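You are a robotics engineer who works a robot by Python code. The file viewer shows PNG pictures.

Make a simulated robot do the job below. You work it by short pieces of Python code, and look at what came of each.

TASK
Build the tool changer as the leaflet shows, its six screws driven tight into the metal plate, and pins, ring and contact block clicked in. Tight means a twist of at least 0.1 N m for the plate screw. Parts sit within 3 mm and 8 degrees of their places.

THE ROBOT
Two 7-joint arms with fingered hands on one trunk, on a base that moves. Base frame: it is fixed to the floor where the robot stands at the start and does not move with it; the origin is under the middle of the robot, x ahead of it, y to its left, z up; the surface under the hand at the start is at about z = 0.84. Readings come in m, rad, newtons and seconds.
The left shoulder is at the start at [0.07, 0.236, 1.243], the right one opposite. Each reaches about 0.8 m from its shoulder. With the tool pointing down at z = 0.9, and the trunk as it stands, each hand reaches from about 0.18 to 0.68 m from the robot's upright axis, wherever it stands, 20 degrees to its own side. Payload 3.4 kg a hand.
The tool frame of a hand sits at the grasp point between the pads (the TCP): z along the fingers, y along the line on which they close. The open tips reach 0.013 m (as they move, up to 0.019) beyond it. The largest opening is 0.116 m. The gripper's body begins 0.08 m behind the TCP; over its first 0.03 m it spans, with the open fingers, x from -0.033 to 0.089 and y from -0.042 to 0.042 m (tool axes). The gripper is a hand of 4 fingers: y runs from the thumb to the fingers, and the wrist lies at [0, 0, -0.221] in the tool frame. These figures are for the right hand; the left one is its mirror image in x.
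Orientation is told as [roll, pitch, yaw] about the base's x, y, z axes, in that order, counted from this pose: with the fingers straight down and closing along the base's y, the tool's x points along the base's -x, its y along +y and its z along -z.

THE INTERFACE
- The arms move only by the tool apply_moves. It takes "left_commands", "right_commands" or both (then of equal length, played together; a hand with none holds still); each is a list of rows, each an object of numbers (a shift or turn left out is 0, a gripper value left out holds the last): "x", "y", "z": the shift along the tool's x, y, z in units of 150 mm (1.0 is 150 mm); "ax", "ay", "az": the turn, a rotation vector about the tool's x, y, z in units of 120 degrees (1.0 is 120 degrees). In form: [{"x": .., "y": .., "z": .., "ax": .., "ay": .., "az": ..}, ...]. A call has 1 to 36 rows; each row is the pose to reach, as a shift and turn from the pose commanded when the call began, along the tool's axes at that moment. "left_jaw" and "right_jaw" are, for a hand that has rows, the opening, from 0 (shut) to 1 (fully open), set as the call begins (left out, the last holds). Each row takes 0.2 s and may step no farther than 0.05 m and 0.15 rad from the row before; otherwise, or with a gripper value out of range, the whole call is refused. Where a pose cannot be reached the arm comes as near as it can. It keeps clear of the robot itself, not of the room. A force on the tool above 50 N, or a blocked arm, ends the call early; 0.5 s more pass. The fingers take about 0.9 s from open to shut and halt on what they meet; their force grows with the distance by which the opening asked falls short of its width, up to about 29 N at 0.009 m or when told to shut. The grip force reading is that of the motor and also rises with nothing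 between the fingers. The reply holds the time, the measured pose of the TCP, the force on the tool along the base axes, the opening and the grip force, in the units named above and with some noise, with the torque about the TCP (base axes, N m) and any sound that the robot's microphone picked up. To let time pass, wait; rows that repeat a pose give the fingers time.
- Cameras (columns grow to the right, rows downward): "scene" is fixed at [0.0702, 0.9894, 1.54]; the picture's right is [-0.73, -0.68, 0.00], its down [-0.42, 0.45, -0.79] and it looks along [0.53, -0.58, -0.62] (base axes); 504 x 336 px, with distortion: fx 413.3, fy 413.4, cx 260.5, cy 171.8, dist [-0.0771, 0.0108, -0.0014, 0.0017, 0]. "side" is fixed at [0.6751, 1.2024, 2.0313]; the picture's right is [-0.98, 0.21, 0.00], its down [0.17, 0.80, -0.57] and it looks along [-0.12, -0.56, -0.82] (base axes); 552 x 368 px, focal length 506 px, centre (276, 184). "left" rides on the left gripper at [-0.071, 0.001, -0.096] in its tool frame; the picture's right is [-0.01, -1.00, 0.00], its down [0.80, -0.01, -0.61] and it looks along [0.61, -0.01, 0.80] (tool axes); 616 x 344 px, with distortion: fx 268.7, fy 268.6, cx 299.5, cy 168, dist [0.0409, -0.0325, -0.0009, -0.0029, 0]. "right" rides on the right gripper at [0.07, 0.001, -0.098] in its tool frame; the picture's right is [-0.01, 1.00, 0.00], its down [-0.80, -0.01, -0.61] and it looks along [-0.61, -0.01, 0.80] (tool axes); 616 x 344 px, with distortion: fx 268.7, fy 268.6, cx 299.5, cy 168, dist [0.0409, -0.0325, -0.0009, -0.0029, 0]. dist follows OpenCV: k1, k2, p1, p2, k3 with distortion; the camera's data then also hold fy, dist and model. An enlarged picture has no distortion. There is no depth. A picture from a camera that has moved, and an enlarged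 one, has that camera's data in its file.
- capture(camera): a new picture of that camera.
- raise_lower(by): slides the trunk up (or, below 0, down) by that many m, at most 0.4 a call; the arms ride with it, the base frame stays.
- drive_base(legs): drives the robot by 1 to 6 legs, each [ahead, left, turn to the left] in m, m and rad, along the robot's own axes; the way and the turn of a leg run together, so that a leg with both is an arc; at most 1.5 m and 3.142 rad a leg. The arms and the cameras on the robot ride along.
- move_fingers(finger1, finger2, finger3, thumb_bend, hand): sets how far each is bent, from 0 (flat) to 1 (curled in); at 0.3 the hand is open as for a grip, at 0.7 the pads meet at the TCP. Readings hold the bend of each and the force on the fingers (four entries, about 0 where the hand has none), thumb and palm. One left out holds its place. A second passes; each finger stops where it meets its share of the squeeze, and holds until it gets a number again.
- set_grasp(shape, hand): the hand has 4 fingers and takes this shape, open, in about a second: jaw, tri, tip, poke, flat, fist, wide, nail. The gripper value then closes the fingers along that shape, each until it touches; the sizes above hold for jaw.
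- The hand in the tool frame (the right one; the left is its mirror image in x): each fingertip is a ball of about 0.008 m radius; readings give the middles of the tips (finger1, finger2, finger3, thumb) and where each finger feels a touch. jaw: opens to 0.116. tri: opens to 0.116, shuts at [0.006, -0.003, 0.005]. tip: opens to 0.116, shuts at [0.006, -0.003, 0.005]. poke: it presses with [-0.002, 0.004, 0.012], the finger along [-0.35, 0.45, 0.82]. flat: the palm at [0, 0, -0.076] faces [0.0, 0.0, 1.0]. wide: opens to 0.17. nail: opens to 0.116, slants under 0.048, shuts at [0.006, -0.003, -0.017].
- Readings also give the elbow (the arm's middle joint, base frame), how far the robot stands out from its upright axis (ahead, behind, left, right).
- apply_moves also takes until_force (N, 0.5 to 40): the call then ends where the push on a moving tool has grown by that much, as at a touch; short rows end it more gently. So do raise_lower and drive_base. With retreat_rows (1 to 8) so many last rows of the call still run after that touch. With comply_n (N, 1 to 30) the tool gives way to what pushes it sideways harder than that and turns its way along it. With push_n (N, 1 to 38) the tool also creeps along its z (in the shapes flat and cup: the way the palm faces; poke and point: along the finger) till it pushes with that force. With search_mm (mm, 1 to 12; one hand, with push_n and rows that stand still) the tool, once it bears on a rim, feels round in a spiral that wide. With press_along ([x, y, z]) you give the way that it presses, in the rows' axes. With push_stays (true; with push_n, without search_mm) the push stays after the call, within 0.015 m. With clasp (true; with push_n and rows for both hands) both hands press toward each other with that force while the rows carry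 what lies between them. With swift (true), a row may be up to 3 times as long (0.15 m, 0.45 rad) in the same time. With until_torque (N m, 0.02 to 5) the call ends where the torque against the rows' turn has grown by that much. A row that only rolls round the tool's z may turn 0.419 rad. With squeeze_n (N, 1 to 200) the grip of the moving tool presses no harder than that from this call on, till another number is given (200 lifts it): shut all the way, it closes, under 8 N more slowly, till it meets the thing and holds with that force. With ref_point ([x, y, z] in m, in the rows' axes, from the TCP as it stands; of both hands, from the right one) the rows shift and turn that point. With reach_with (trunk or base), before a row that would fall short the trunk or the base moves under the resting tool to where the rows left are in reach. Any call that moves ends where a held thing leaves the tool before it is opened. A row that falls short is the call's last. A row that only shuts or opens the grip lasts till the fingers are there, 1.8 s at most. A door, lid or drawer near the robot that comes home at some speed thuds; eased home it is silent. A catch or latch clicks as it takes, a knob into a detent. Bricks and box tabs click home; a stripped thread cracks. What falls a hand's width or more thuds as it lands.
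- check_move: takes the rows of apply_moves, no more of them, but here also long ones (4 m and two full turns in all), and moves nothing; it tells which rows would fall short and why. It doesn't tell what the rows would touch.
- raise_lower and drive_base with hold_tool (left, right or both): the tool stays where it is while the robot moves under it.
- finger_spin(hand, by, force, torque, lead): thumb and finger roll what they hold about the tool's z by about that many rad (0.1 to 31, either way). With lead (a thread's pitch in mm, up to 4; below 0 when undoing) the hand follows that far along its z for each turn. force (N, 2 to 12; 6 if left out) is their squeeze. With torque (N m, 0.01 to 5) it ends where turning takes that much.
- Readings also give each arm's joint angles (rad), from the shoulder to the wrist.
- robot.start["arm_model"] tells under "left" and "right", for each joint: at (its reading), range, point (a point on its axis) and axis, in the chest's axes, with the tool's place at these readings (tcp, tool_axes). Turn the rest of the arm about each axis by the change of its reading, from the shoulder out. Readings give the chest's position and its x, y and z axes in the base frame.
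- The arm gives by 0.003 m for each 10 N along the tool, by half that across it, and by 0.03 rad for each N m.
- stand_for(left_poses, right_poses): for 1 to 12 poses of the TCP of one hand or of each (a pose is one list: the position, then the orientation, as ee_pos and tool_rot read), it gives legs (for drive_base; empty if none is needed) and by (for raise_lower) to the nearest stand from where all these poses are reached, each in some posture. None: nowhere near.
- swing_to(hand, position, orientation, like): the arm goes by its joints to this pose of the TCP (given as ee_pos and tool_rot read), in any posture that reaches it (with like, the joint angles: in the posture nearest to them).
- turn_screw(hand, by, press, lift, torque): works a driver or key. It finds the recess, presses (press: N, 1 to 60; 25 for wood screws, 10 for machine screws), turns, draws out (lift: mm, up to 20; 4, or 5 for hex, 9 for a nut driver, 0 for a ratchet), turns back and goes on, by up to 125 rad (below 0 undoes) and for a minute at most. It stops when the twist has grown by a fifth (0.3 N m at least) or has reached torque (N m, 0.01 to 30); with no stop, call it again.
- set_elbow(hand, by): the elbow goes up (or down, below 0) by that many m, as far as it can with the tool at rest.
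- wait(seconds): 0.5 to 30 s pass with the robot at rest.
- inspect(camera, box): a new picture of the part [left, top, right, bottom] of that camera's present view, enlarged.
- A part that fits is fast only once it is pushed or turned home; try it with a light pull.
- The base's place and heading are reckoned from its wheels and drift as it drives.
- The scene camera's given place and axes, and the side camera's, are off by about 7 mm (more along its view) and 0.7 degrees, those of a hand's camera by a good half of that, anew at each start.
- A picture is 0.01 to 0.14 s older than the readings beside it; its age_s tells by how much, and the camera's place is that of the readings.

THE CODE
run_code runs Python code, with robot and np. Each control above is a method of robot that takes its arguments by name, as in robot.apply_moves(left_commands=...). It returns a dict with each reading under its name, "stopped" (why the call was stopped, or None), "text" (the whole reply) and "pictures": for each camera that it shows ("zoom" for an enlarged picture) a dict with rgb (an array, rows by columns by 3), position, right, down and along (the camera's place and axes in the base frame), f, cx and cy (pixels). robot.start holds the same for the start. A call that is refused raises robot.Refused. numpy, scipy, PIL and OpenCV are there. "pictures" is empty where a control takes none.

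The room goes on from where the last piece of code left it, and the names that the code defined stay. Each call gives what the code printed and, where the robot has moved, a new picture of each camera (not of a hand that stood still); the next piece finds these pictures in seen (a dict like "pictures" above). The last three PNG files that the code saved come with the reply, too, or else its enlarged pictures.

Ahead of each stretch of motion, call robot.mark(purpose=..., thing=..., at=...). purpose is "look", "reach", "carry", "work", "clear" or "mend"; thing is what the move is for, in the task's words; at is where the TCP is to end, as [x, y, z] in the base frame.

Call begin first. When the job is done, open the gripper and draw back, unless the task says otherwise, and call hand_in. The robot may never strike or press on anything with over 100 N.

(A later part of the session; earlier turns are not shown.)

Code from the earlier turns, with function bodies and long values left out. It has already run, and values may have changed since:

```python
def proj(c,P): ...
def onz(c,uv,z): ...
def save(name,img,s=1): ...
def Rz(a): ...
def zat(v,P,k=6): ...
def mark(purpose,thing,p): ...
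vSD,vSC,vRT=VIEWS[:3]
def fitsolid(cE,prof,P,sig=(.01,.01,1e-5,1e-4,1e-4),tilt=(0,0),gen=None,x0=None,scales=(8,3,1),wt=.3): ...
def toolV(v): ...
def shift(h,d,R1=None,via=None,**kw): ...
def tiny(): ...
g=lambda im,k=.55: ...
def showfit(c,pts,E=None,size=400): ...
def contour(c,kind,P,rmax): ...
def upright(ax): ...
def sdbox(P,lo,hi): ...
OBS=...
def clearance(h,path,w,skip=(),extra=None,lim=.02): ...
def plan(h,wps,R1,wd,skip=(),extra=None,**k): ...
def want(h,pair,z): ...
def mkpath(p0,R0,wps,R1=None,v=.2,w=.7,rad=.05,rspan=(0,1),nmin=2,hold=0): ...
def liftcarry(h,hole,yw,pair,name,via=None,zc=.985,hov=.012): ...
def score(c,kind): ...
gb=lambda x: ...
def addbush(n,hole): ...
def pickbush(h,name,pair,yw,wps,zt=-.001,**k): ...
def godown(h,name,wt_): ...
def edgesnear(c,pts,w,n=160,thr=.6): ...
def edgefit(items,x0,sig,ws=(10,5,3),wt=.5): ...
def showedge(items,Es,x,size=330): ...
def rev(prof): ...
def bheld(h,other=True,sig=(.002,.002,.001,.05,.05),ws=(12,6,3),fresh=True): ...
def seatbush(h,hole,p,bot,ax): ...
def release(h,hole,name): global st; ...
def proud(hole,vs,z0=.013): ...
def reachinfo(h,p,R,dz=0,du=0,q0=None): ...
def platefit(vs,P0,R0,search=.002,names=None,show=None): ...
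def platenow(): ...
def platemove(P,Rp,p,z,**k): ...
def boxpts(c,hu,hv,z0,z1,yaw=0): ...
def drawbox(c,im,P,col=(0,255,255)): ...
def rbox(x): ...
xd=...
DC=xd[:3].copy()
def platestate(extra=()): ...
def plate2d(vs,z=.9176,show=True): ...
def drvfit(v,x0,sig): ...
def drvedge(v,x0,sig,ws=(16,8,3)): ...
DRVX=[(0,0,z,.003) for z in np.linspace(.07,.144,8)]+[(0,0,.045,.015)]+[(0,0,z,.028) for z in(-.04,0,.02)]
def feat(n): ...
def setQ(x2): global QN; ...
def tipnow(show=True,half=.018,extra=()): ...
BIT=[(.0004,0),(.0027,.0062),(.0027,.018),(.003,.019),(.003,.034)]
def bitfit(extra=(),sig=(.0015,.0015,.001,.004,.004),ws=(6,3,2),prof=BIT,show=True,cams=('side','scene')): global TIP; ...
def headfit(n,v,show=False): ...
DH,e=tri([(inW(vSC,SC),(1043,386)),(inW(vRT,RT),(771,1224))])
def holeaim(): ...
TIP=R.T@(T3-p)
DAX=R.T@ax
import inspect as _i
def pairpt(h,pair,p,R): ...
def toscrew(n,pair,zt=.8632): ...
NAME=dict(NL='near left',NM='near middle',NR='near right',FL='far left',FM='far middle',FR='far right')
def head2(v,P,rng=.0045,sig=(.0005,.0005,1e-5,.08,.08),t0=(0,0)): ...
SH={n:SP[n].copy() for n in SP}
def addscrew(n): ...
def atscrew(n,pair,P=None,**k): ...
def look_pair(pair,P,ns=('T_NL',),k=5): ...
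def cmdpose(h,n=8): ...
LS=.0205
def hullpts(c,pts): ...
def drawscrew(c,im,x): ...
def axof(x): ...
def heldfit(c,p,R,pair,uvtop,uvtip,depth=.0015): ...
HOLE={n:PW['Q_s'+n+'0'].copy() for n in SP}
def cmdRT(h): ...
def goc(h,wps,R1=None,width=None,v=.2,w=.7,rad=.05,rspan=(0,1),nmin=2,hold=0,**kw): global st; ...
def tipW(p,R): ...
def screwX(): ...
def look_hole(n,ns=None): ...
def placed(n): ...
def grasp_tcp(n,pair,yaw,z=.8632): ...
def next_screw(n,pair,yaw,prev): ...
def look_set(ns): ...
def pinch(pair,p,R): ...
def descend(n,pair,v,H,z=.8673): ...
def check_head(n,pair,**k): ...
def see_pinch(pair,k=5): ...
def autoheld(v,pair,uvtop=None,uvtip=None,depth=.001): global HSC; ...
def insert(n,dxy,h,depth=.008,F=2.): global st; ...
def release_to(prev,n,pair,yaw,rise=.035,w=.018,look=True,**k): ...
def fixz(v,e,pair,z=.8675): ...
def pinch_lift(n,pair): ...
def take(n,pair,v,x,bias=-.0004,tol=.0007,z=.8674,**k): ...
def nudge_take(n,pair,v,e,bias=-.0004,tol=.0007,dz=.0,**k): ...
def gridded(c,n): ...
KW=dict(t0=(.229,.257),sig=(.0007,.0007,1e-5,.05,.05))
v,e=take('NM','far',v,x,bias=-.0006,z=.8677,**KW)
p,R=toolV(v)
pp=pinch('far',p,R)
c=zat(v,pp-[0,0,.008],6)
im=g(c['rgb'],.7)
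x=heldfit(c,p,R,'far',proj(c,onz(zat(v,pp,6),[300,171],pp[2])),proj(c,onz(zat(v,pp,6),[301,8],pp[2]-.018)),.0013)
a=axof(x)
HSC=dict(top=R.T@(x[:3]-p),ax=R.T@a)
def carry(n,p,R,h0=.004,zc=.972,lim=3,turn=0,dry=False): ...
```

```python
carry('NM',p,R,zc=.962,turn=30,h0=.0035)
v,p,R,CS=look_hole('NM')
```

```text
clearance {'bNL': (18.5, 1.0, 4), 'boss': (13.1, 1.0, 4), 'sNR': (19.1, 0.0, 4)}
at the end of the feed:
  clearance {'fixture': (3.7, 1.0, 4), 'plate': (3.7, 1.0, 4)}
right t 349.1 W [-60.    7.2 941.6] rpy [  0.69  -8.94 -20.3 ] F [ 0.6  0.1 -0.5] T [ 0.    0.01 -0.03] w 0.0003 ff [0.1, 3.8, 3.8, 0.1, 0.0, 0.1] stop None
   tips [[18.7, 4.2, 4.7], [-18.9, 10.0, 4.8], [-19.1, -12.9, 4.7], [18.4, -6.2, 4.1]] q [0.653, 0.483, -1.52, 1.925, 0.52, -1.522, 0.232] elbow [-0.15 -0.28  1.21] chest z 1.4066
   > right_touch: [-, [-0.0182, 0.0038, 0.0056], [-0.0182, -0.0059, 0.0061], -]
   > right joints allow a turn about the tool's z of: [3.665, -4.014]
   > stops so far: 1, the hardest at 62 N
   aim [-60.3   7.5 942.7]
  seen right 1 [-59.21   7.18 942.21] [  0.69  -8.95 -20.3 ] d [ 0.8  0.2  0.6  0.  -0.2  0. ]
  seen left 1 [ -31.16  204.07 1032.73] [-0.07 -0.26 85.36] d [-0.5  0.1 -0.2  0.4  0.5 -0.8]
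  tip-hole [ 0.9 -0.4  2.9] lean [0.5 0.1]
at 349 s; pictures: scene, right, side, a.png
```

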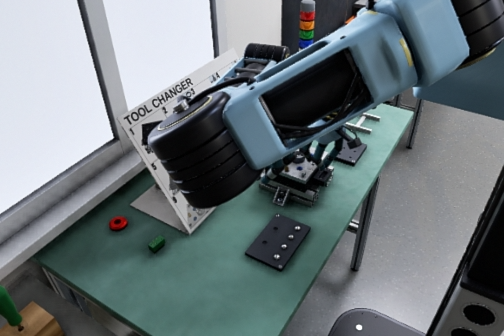

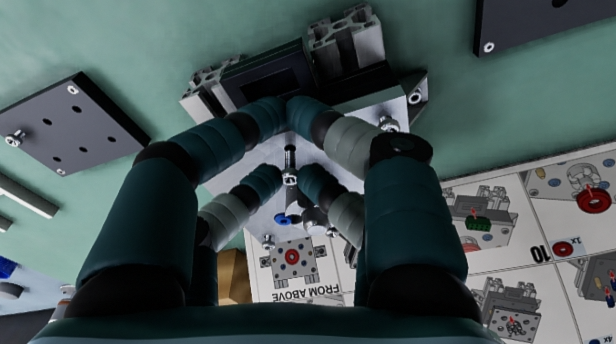

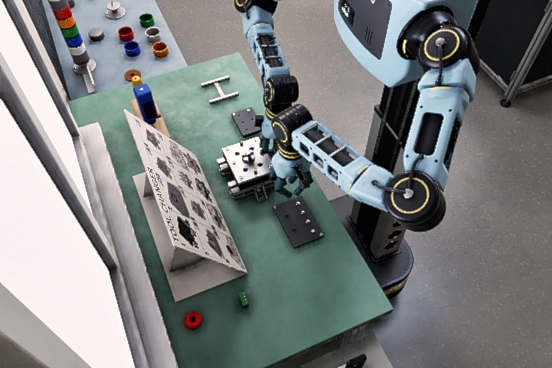

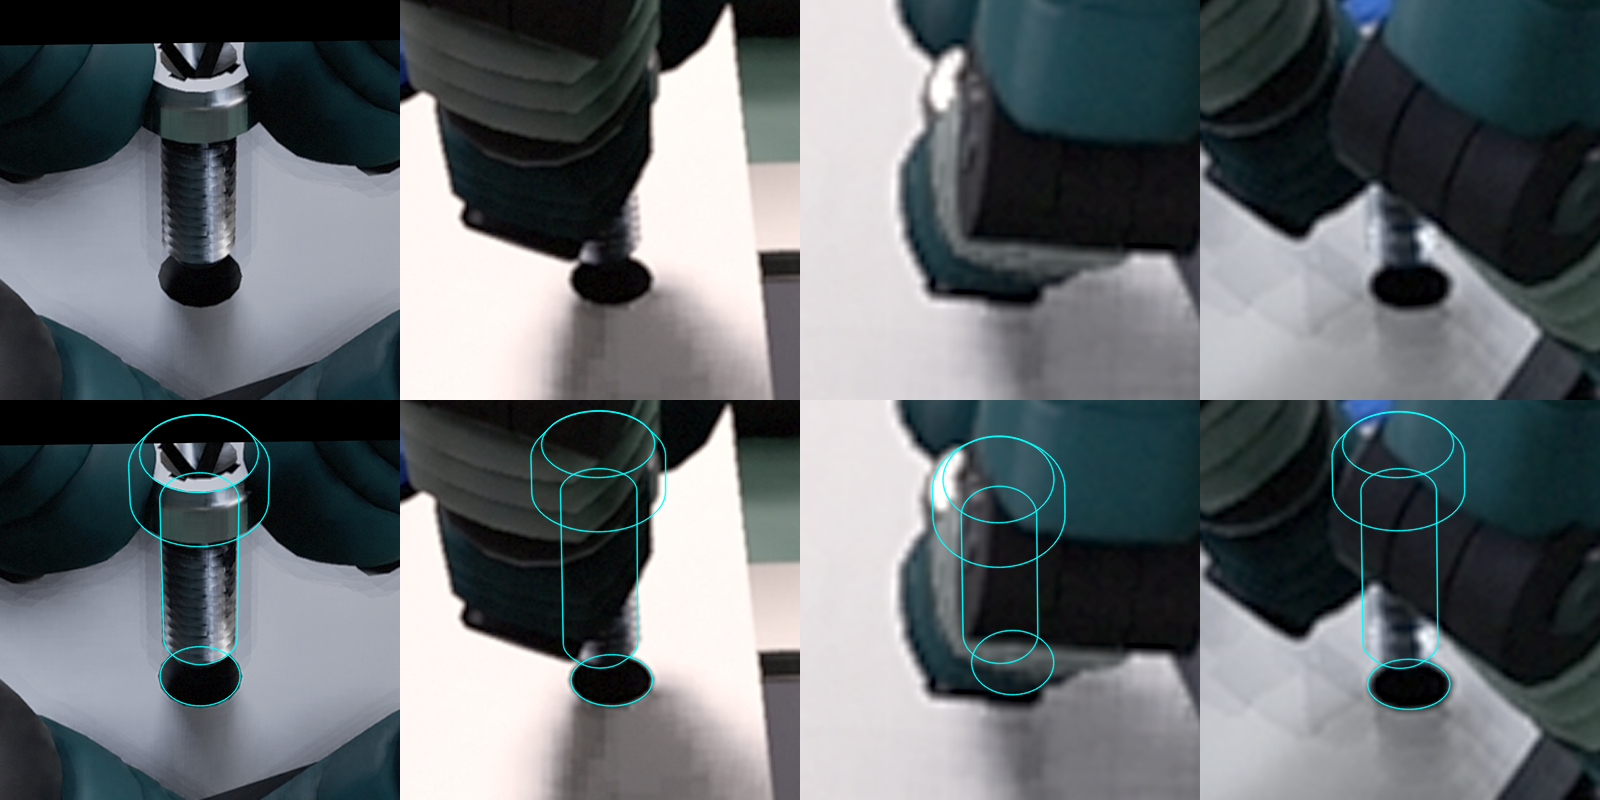

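```python
insert('NM',[-.0006,.0003],.003,depth=.0085)
v,p,R,CS=look_hole('NM')
```

```text
right t 350.5 W [-60.7   6.4 930.1] rpy [  0.6   -8.93 -20.31] F [-0.5  0.3 -1.2] T [ 0.01 -0.02  0.03] w 0.0003 ff [0.0, 3.9, 3.8, 0.0, 0.1, 0.1] stop None
   tips [[18.7, 4.2, 4.7], [-18.9, 10.0, 4.8], [-19.1, -12.9, 4.7], [18.4, -6.2, 4.1]] q [0.641, 0.478, -1.529, 1.895, 0.504, -1.496, 0.23] elbow [-0.15 -0.28  1.2 ] chest z 1.4066
   > right_touch: [-, [-0.0178, 0.0031, 0.0061], [-0.0179, -0.006, 0.0059], -]
   > right joints allow a turn about the tool's z of: [3.665, -4.014]
   > stops so far: 1, the hardest at 62 N
  seen right 1 [-59.54   6.48 930.82] [  0.59  -8.95 -20.28] d [ 1.1  0.4  0.7 -0.2 -0.2  0.5]
  seen left 0 [ -30.78  203.91 1033.04] [-0.1  -0.23 85.41] d [0. 0. 0. 0. 0. 0.]
  tip-hole [ 0.5 -1.1 -8.5] lean [0.6 0.2]
at 350 s; pictures: scene, right, side, a.png
```

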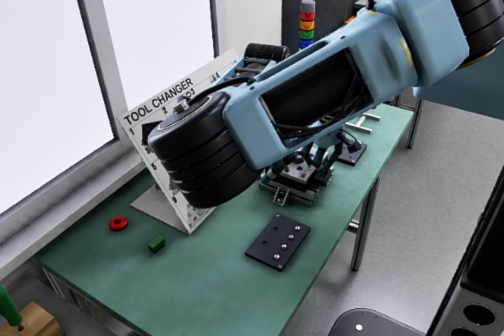

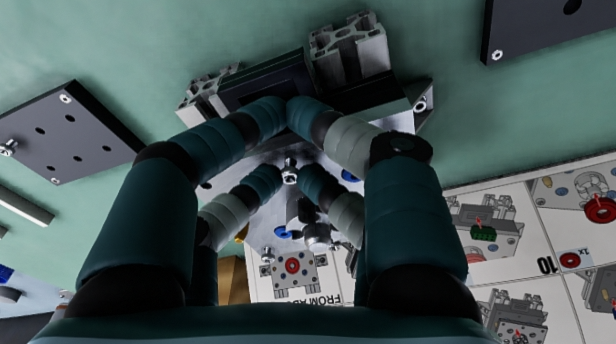

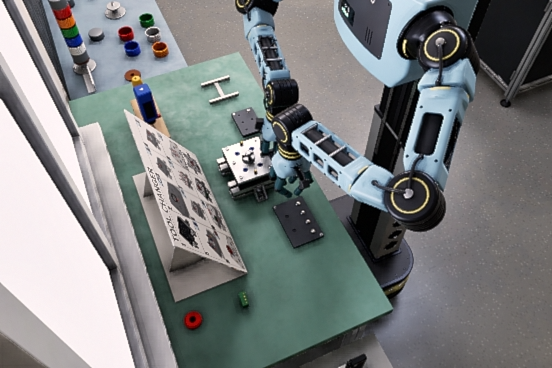

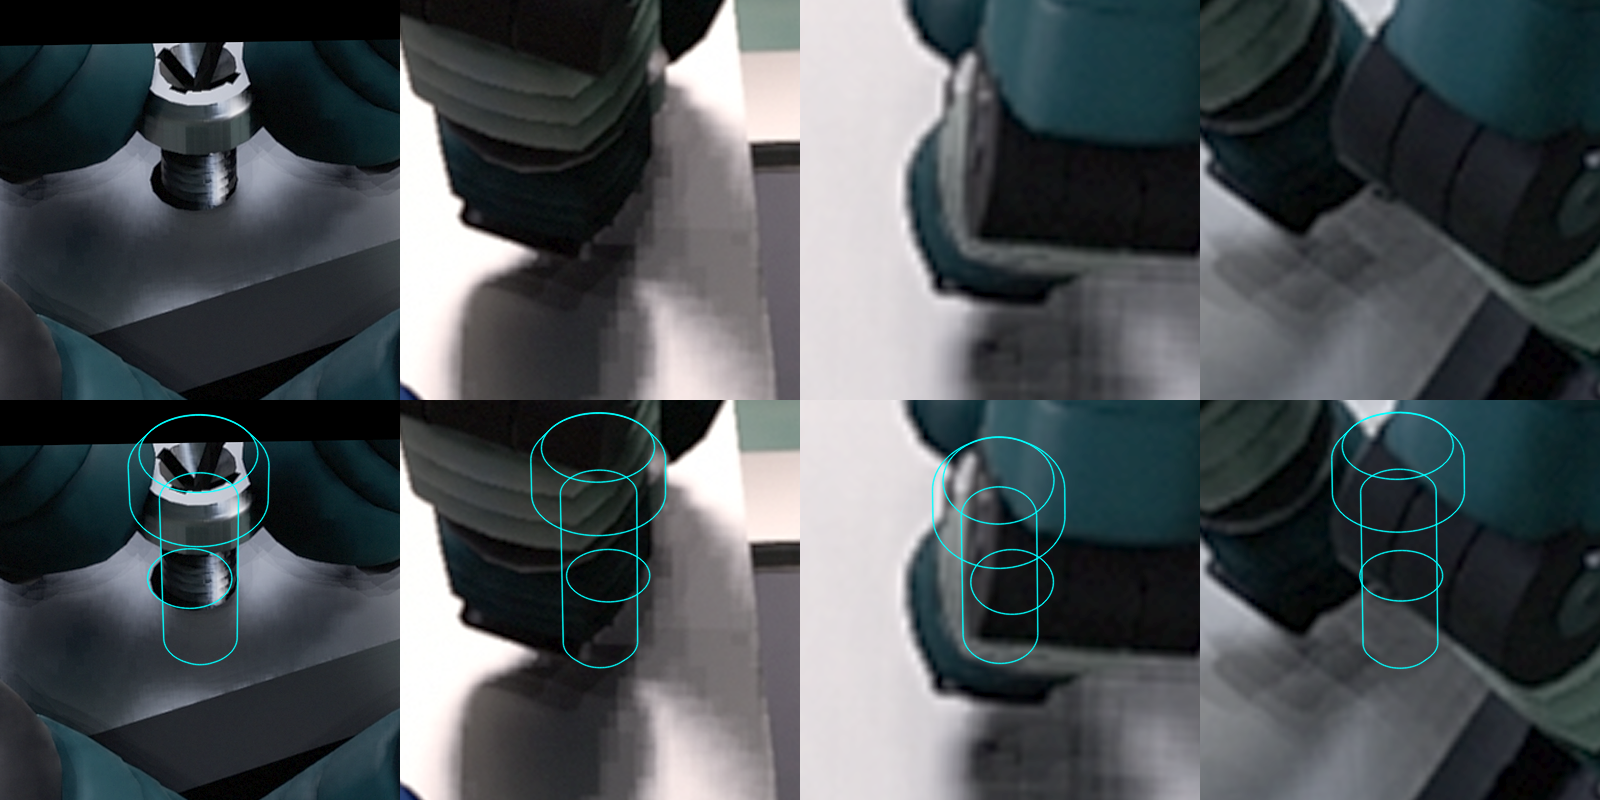

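```python
v,x=release_to('NM','NR','far',-25,rise=.035,w=.018)
```

```text
clearance {'bNL': (7.6, 0.0, 4), 'pNM': (1.8, 0.0, 4)}
right t 351.4 W [-60.7   6.3 929.7] rpy [  0.62  -8.92 -20.31] F [-0.2  0.5 -0.1] T [-0.02 -0.02 -0.  ] w 0.0189 ff [0.0, 0.1, 0.0, 0.0, 0.1, 0.1] stop None
   tips [[19.7, 17.5, 4.3], [-19.0, 17.2, 3.9], [-18.4, -17.4, 4.7], [18.9, -15.5, 4.1]] q [0.641, 0.478, -1.529, 1.894, 0.503, -1.494, 0.23] elbow [-0.15 -0.28  1.2 ] chest z 1.4066
   > left_mean force: [0.1, -0.09, -0.15]
   > right_mean force: [-0.37, 0.25, -0.33]
   > right joints allow a turn about the tool's z of: [3.665, -4.014]
   > stops so far: 1, the hardest at 62 N
right t 354.6 W [-103.2 -213.6  886.2] rpy [  0.26   0.21 -25.15] F [-0.9  0.2 -0.6] T [ 0.03  0.02 -0.01] w 0.0193 ff [0.1, 0.0, 0.0, 0.0, 0.0, 0.0] stop None
   tips [[19.7, 17.5, 4.3], [-19.0, 17.2, 3.9], [-18.4, -17.4, 4.7], [19.6, -17.3, 4.0]] q [0.506, 1.168, -1.47, 2.002, 0.733, -0.998, -0.075] elbow [-0.24 -0.42  1.29] chest z 1.4074
   > right joints allow a turn about the tool's z of: [4.363, -3.316]
   > stops so far: 1, the hardest at 62 N
   aim [-103.  -213.4  885.7]
  seen left 1 [ -31.45  203.73 1033.01] [-0.08 -0.31 85.39] d [ 0.5 -0.3  0.6 -1.6 -0.6  0.9]
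  seen right 2 [-103.84 -214.18  886.77] [  0.24   0.18 -25.13] d [-0.5 -0.7  0.5 -0.6 -0.5  0.4]
  head [ -85.02 -222.17  862.6 ] lean [ 0.7 -0.6] [155, 56]
  head-pinch W [  1.4   0.1 -19.8] tool [-1.3  0.7 19.8]
at 355 s; pictures: scene, right, side, b.png, a.png
```

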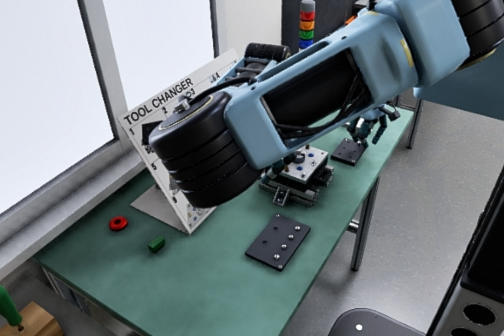

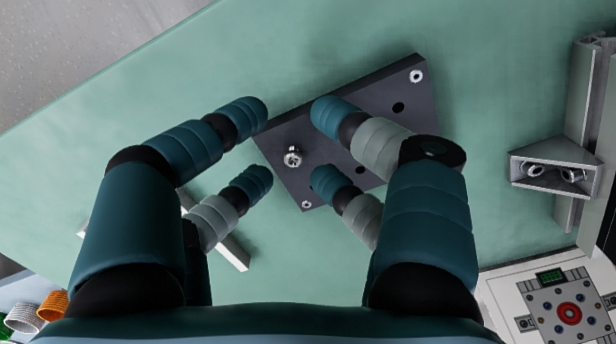

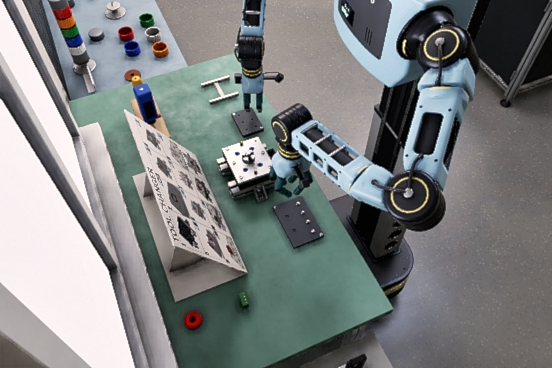

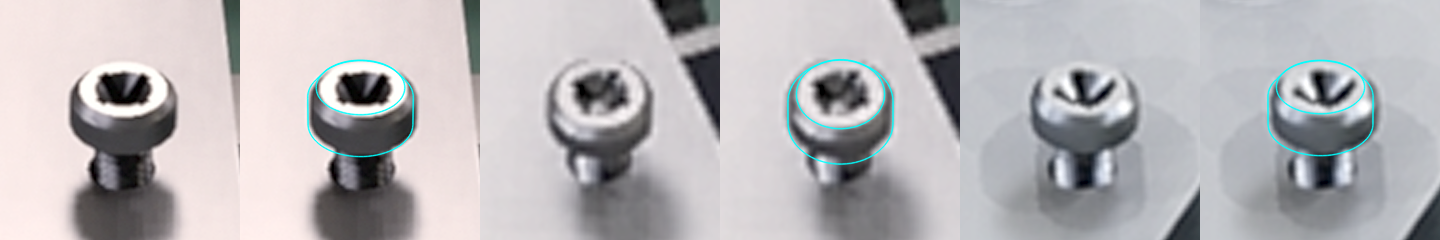

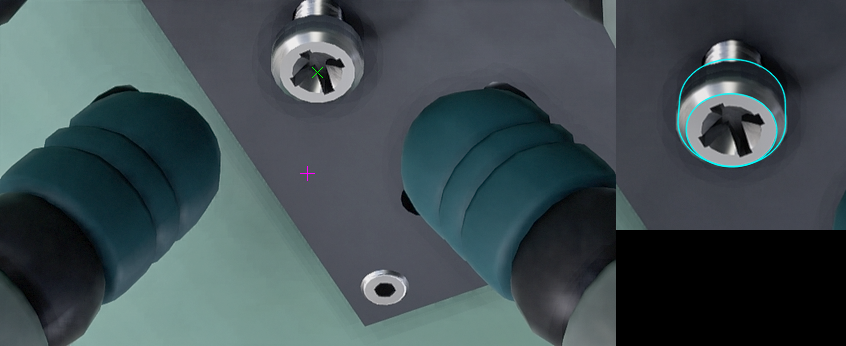

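```python
v,e=take('NR','far',v,x,bias=-.0006,z=.8674)
```

```text
shift [  0.7  -0.1 -19.4]
right t 355.9 W [-103.  -212.7  866.1] rpy [  0.11   0.13 -25.22] F [ 0.8 -0.5  1.5] T [-0.04 -0.02 -0.01] w 0.0196 ff [0.0, 0.2, 2.3, 0.0, 0.0, 0.0] stop None
   tips [[19.7, 17.5, 4.3], [-19.0, 17.2, 3.9], [-18.7, -16.6, 4.1], [19.6, -17.3, 4.0]] q [0.489, 1.115, -1.477, 1.925, 0.714, -0.967, -0.079] elbow [-0.24 -0.41  1.28] chest z 1.4074
   > right_touch: [-, -, [-0.019, -0.018, 0.0143], -]
   > right joints allow a turn about the tool's z of: [4.363, -3.316]
   > stops so far: 1, the hardest at 62 N
  seen right 2 [-102.58 -212.56  866.72] [  0.11   0.11 -25.21] d [ 0.4  0.2  0.6 -0.  -0.4  0.2]
  head [ -84.99 -222.26  862.6 ] lean [0.7 0.4] [158, 58]
  head-pinch W [ 0.2 -1.5 -0.1] tool [-0.9 -1.3  0.1]
  corrected [-1.3 -1.3  0.6]
NOT CENTRED
at 356 s; pictures: scene, right, side, a.png
```

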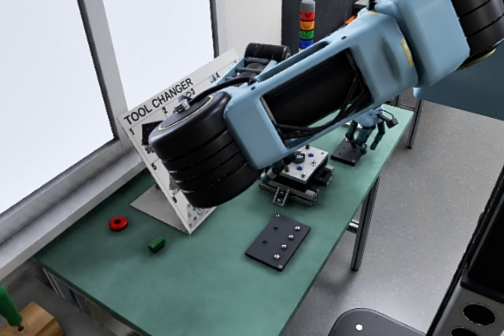

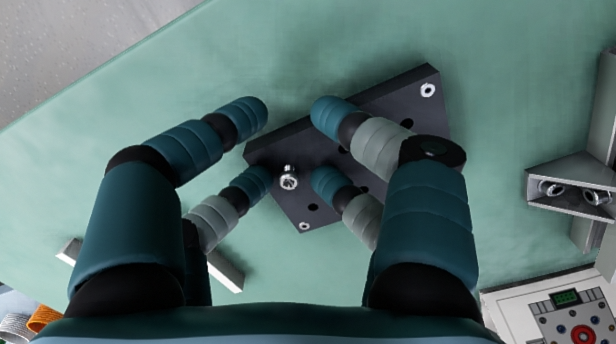

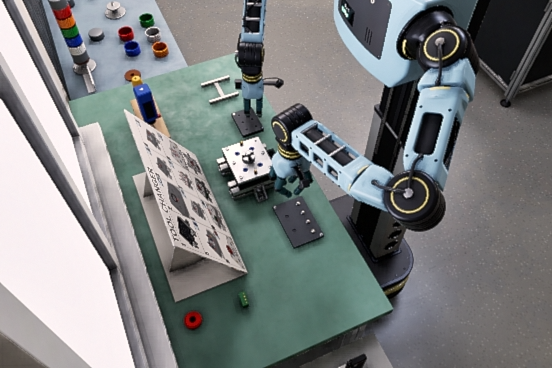

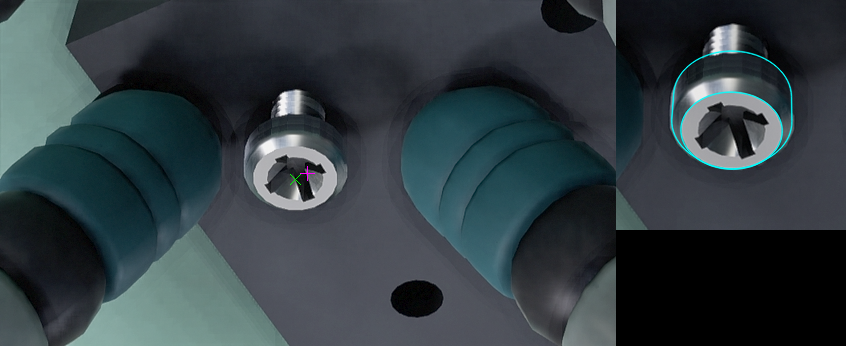

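```python
v=pinch_lift('NR','far')
p,R=toolV(v); pp=pinch('far',p,R); c=zat(v,pp-[0,0,.008],6); save('a.png',g(c['rgb'],.7))
```

```text
right t 357.3 W [-103.3 -212.7  866. ] rpy [  0.1    0.11 -25.24] F [-0.7 -0.5  2.9] T [-0.02 -0.04  0.02] w 0.0031 ff [0.0, 3.4, 3.9, 0.1, 0.0, 0.0] stop None
   tips [[19.7, 6.5, 3.7], [-18.0, 12.8, 3.5], [-19.0, -11.2, 4.1], [19.3, -7.1, 4.1]] q [0.487, 1.115, -1.477, 1.925, 0.712, -0.967, -0.079] elbow [-0.24 -0.41  1.28] chest z 1.4074
   > left_mean force: [0.21, -0.04, 0.02]
   > right_mean force: [0.03, -0.44, 2.89]
   > right_touch: [-, [-0.0192, 0.0064, 0.0063], [-0.0192, -0.0073, 0.0071], -]
   > right joints allow a turn about the tool's z of: [4.363, -3.316]
   > stops so far: 1, the hardest at 62 N
gap 0.024
right t 358.7 W [-102.5 -212.4  886. ] rpy [  0.22   0.13 -25.1 ] F [ 0.3 -0.2  0. ] T [ 0.02 -0.01  0.02] w 0.0011 ff [0.0, 3.2, 3.2, 0.0, 0.0, 0.0] stop None
   tips [[19.2, 7.0, 4.9], [-18.0, 12.8, 3.5], [-19.0, -11.2, 4.1], [19.5, -5.8, 3.7]] q [0.501, 1.161, -1.464, 1.993, 0.733, -0.998, -0.079] elbow [-0.24 -0.42  1.29] chest z 1.4074
   > right_touch: [-, [-0.0188, 0.0061, 0.0054], [-0.0187, -0.0049, 0.0048], -]
   > right joints allow a turn about the tool's z of: [4.363, -3.316]
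   > stops so far: 1, the hardest at 62 N
at 359 s; pictures: scene, right, side, a.png
```

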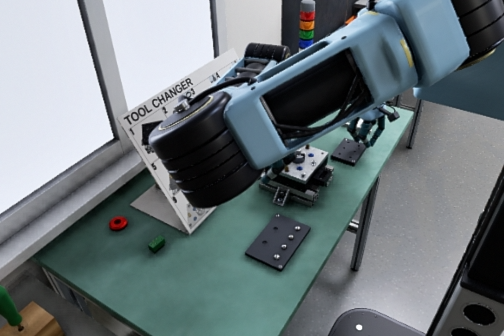

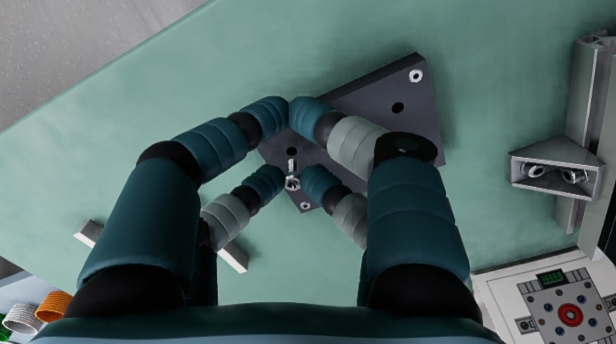

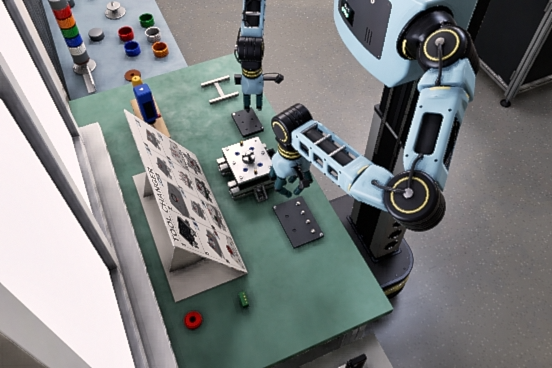

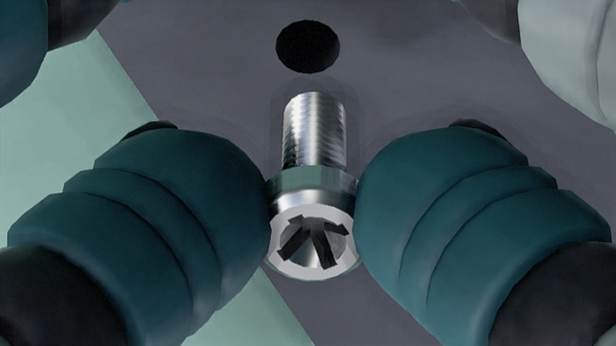

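```python
x=heldfit(c,p,R,'far',[314,241],[314,112],.0005); a=axof(x); im=g(c['rgb'],.7); drawscrew(c,im,x); save('b.png',im[:,150:470])
HSC=dict(top=R.T@(x[:3]-p),ax=R.T@a); print(np.round(HSC['top']*1000,1),np.round((HSC['top']-HSC['ax']*LS)*1000,1),np.degrees(np.arccos(a[2])))
carry('NR',p,R,zc=.960,h0=.0035)
v,p,R,CS=look_hole('NR')
```

```text
[-19.3   0.9   2.6] [-20.5   0.5  23.1] 3.416291562304456
  clearance {'bNR': (14.8, 1.0, 4)}
at the end of the feed:
  clearance {'fixture': (2.5, 1.0, 4), 'bNR': (4.2, 1.0, 4), 'plate': (2.5, 1.0, 4)}
right t 361.0 W [-60.  -44.5 946.4] rpy [  1.07   3.49 -25.33] F [ 0.4 -0.9  0.4] T [ 0.04  0.03 -0.01] w 0.0011 ff [0.0, 3.1, 3.2, 0.0, 0.1, 0.0] stop None
   tips [[19.2, 7.0, 4.9], [-18.0, 12.8, 3.5], [-19.0, -11.2, 4.1], [19.5, -5.8, 3.7]] q [0.677, 0.693, -1.424, 1.958, 0.831, -1.401, 0.122] elbow [-0.16 -0.33  1.23] chest z 1.4081
   > right_touch: [-, [-0.0203, 0.0056, 0.0052], [-0.0187, -0.0052, 0.0054], -]
   > right joints allow a turn about the tool's z of: [3.84, -3.491]
   > stops so far: 1, the hardest at 62 N
   aim [-61.  -46.2 945.2]
  seen right 1 [-60.4  -44.43 946.2 ] [  1.07   3.5  -25.33] d [-0.4  0.  -0.2  0.   0.1 -0. ]
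  seen left 1 [ -31.41  203.92 1032.76] [-0.15 -0.3  85.34] d [ 0.2 -0.3  0.5 -1.5 -0.4  0.4]
  tip-hole [0.5 1.7 4.4] lean [0.2 0.1]
at 361 s; pictures: scene, right, side, b.png, a.png
```

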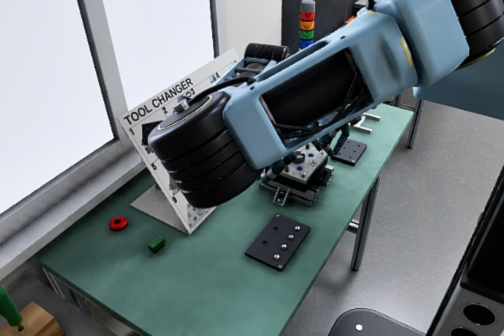

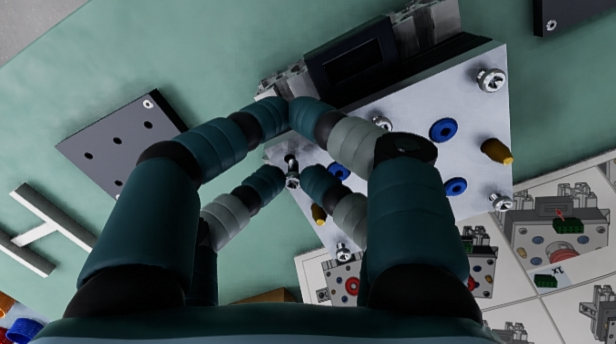

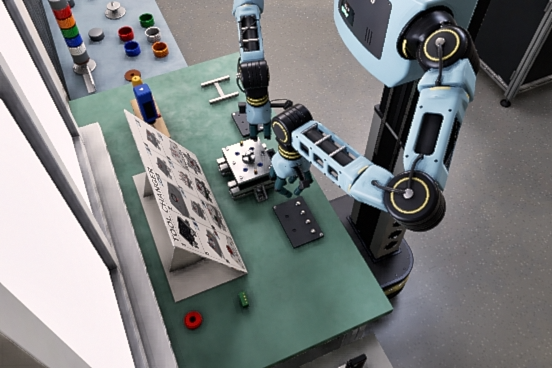

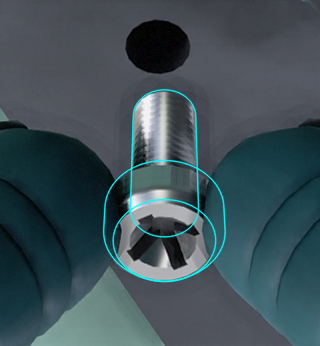

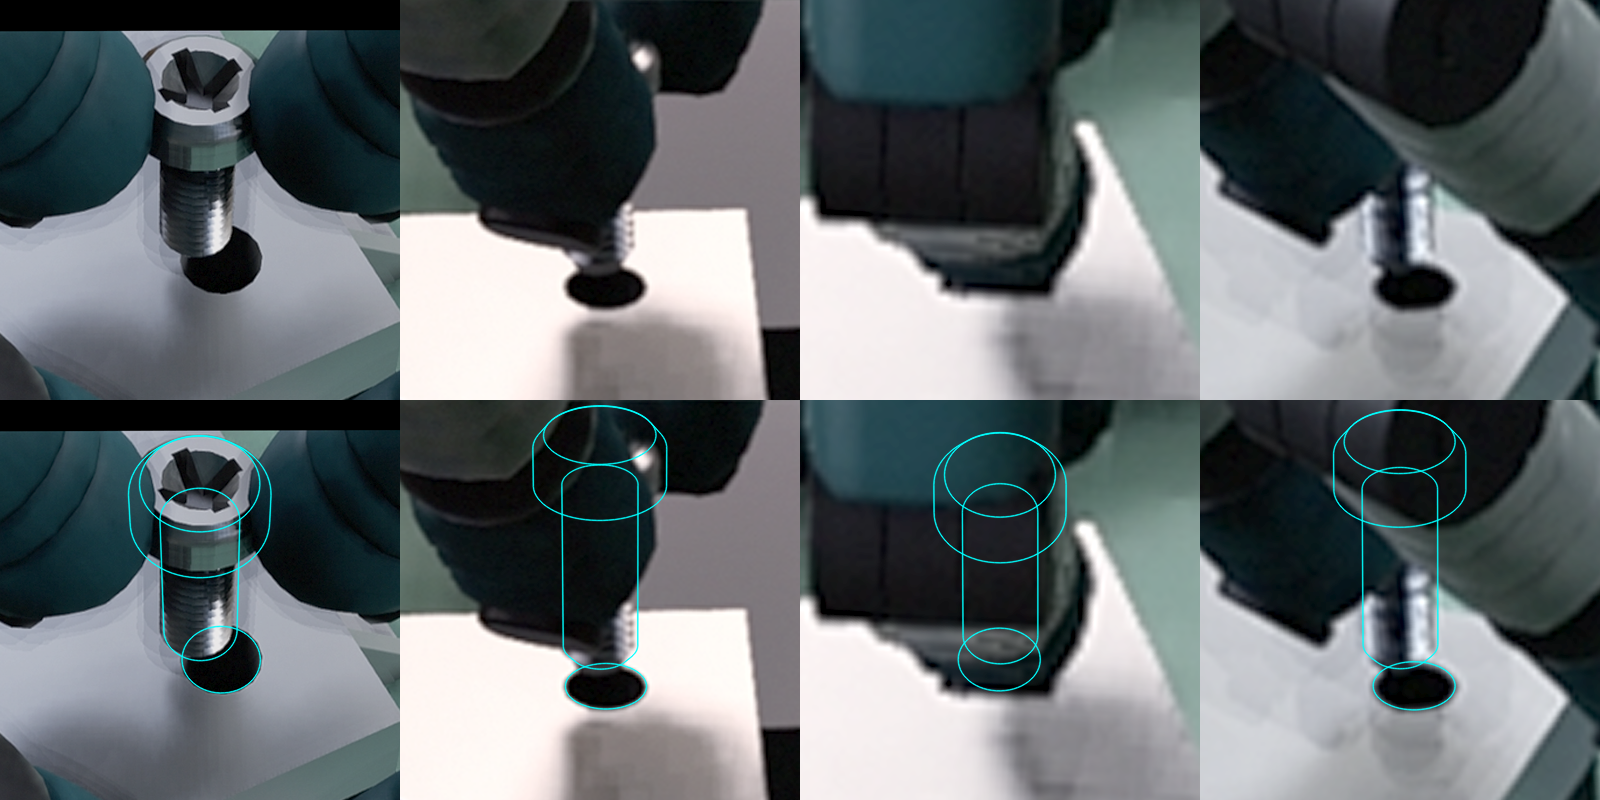

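```python
HSC['top']=HSC['top']+R.T@np.array([.0001,.0003,0])
d=HOLE['NR']+[0,0,.0015]-tipW(p,R); print(d); mark('carry','screw near right',p+d)
shift('right',d,None,v=.02,nmin=2)
v,p,R,CS=look_hole('NR')
```

```text
[-0.0006 -0.002  -0.0029]
right t 361.7 W [-61.1 -47.1 941.7] rpy [  1.13   3.4  -25.18] F [ 0.1  0.1 -0.4] T [0.03 0.03 0.  ] w 0.0011 ff [0.1, 3.1, 3.2, 0.1, 0.0, 0.1] stop None
   tips [[19.2, 7.0, 4.9], [-18.0, 12.8, 3.5], [-19.0, -11.2, 4.1], [19.5, -5.8, 3.7]] q [0.67, 0.698, -1.428, 1.953, 0.824, -1.388, 0.115] elbow [-0.16 -0.33  1.23] chest z 1.4081
   > right_touch: [-, [-0.0188, 0.0062, 0.0048], [-0.0197, -0.005, 0.0044], -]
   > right joints allow a turn about the tool's z of: [3.84, -3.491]
   > stops so far: 1, the hardest at 62 N
  seen right 1 [-60.76 -46.63 941.79] [  1.14   3.4  -25.17] d [ 0.2  0.5  0.1  0.1 -0.1  0.1]
  seen left 0 [ -31.5   204.23 1032.15] [-0.13 -0.38 85.32] d [0. 0. 0. 0. 0. 0.]
  tip-hole [ 0.3 -0.2  0.1] lean [0.  0.1]
at 362 s; pictures: scene, right, side, a.png
```

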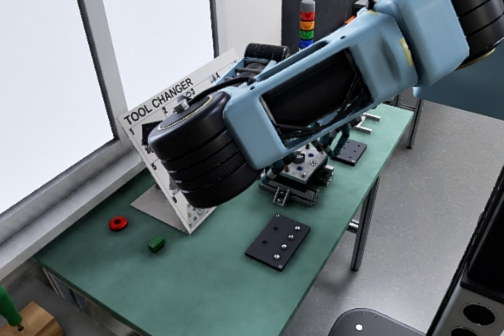

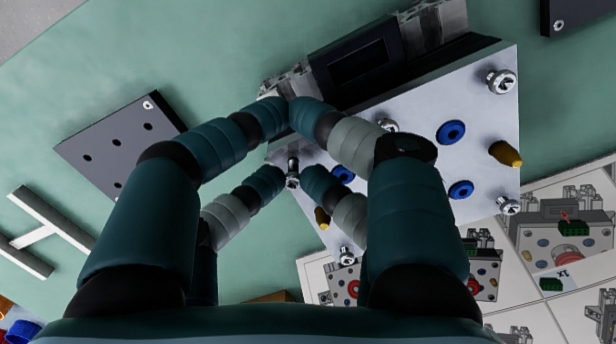

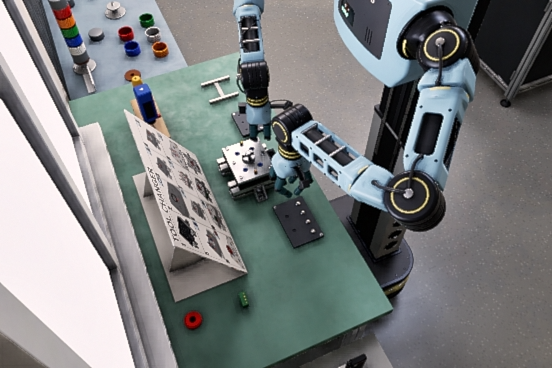

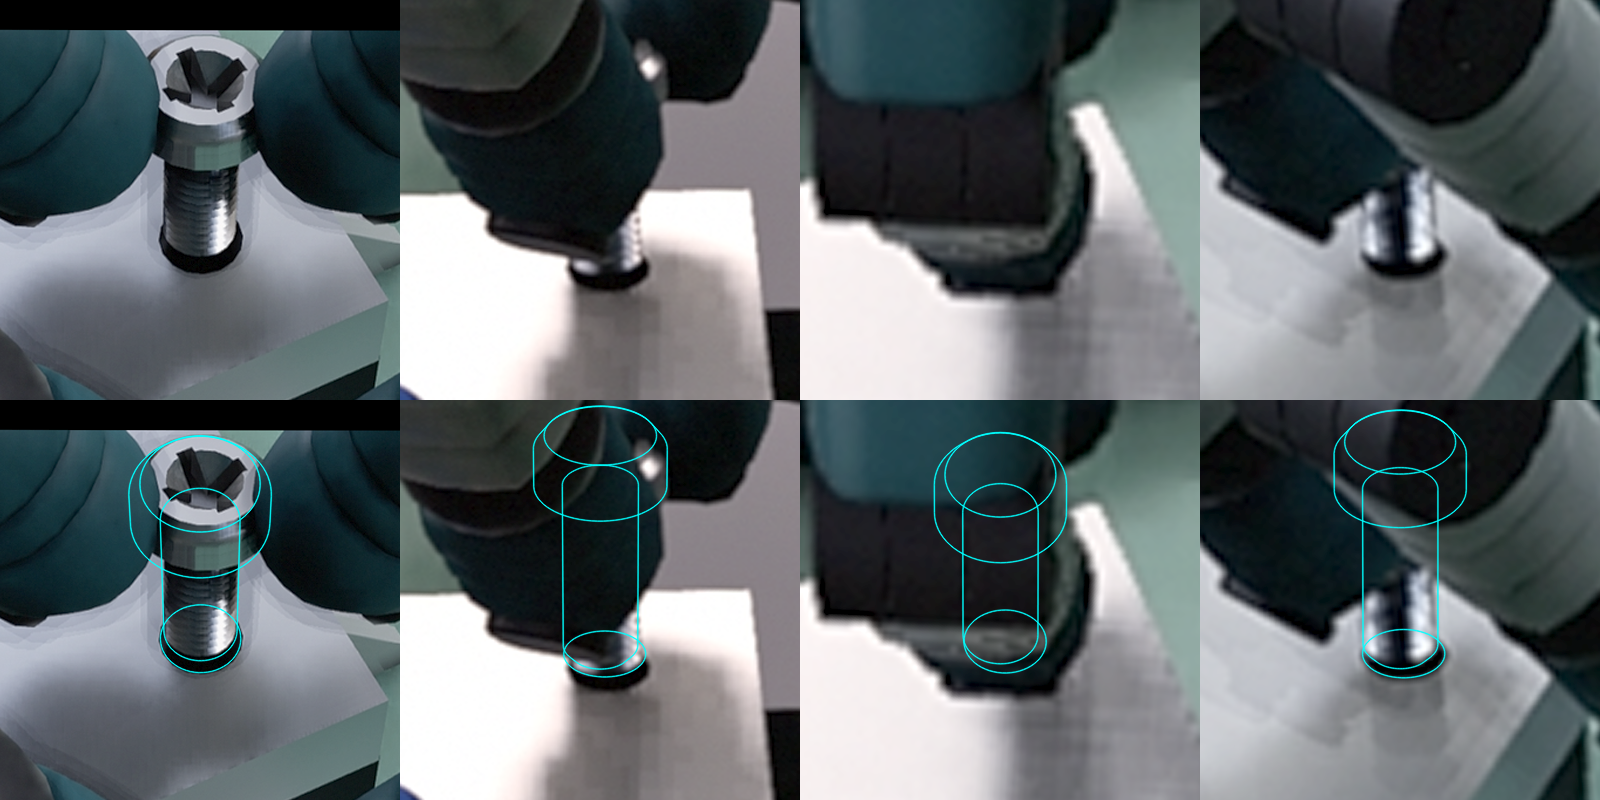

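```python
insert('NR',[-.0002,.0001],.0006,depth=.0072)
v,p,R,CS=look_hole('NR')
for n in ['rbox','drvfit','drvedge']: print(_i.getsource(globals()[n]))
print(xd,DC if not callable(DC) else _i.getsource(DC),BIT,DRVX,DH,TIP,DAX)
```

```text
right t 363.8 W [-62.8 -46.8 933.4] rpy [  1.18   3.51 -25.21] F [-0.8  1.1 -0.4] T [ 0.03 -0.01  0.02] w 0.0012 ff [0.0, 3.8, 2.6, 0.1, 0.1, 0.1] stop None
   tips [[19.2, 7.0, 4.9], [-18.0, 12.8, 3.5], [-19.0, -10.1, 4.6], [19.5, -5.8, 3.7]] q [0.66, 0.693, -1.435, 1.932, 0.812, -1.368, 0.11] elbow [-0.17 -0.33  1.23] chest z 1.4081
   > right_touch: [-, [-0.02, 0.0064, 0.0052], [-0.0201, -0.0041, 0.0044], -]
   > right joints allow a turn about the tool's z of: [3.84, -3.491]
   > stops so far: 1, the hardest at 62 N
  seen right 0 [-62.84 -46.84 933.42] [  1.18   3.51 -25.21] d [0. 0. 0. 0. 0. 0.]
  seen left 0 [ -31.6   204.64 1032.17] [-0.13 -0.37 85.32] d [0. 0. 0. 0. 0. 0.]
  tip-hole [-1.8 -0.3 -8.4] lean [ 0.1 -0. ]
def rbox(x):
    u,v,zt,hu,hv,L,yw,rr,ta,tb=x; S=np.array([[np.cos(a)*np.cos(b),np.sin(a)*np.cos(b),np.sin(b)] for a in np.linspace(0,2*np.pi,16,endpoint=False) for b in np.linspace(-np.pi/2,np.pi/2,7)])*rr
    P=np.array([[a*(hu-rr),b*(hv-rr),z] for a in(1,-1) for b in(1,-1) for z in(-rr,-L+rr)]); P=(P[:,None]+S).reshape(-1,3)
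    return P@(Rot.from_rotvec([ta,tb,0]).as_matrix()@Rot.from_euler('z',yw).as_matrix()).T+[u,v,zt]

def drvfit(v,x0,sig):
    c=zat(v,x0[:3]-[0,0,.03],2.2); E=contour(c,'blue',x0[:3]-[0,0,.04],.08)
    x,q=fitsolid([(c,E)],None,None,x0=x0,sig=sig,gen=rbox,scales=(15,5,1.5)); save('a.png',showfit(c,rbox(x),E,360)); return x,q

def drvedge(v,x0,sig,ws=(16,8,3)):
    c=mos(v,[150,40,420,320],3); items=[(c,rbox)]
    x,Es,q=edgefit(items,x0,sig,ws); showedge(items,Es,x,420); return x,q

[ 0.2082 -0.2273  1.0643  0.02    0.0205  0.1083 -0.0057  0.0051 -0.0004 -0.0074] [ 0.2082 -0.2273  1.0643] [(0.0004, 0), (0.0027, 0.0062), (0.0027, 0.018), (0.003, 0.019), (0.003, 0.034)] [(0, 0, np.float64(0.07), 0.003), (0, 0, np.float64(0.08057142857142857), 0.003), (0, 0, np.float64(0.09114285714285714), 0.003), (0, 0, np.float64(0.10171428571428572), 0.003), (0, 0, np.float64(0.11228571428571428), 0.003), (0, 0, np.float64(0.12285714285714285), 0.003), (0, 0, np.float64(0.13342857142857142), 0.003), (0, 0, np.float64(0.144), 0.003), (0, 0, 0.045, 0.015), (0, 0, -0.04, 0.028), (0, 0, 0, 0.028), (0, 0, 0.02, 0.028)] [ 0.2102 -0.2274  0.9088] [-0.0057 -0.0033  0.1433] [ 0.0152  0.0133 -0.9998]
at 364 s; pictures: scene, right, side, a.png
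```

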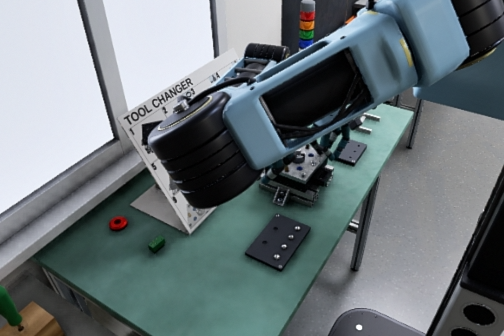

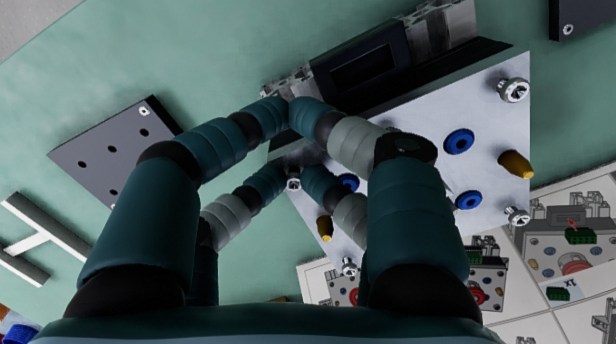

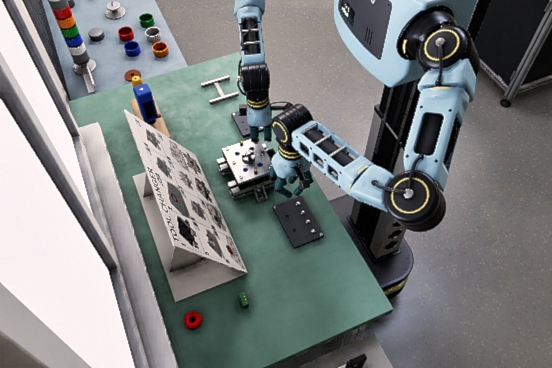

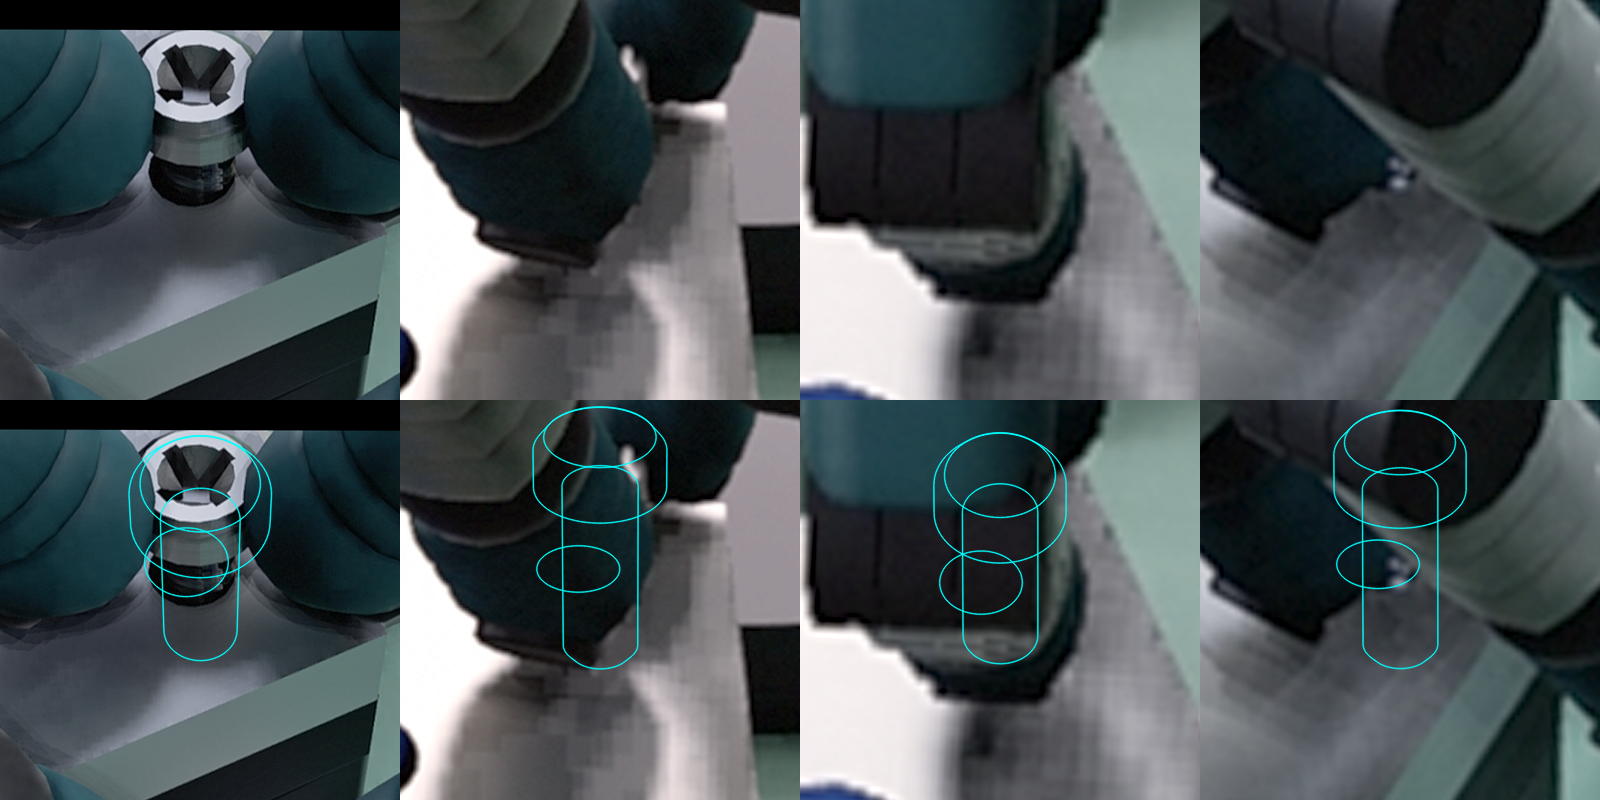

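```python
c=zat(vSD,xd[:3]-[0,0,.06],6); E=contour(c,'blue',xd[:3]-[0,0,.05],.08)
x1,q=fitsolid([(c,E)],None,None,x0=xd,sig=(.004,.004,.001,1e-5,1e-5,1e-5,.2,1e-5,.03,.03),gen=rbox,scales=(15,5,1.5)); print(np.round(x1,4),q,np.degrees(x1[6]))
save('a.png',np.hstack([showfit(c,rbox(x1),E,400)])); save('b.png',g(c['rgb'],.8))
```

```text
[ 0.2104 -0.2285  1.0643  0.02    0.0205  0.1083  0.0405  0.0051  0.0035  0.0066] [0.92] 2.3189539972631192
at 364 s; pictures: a.png, b.png
```

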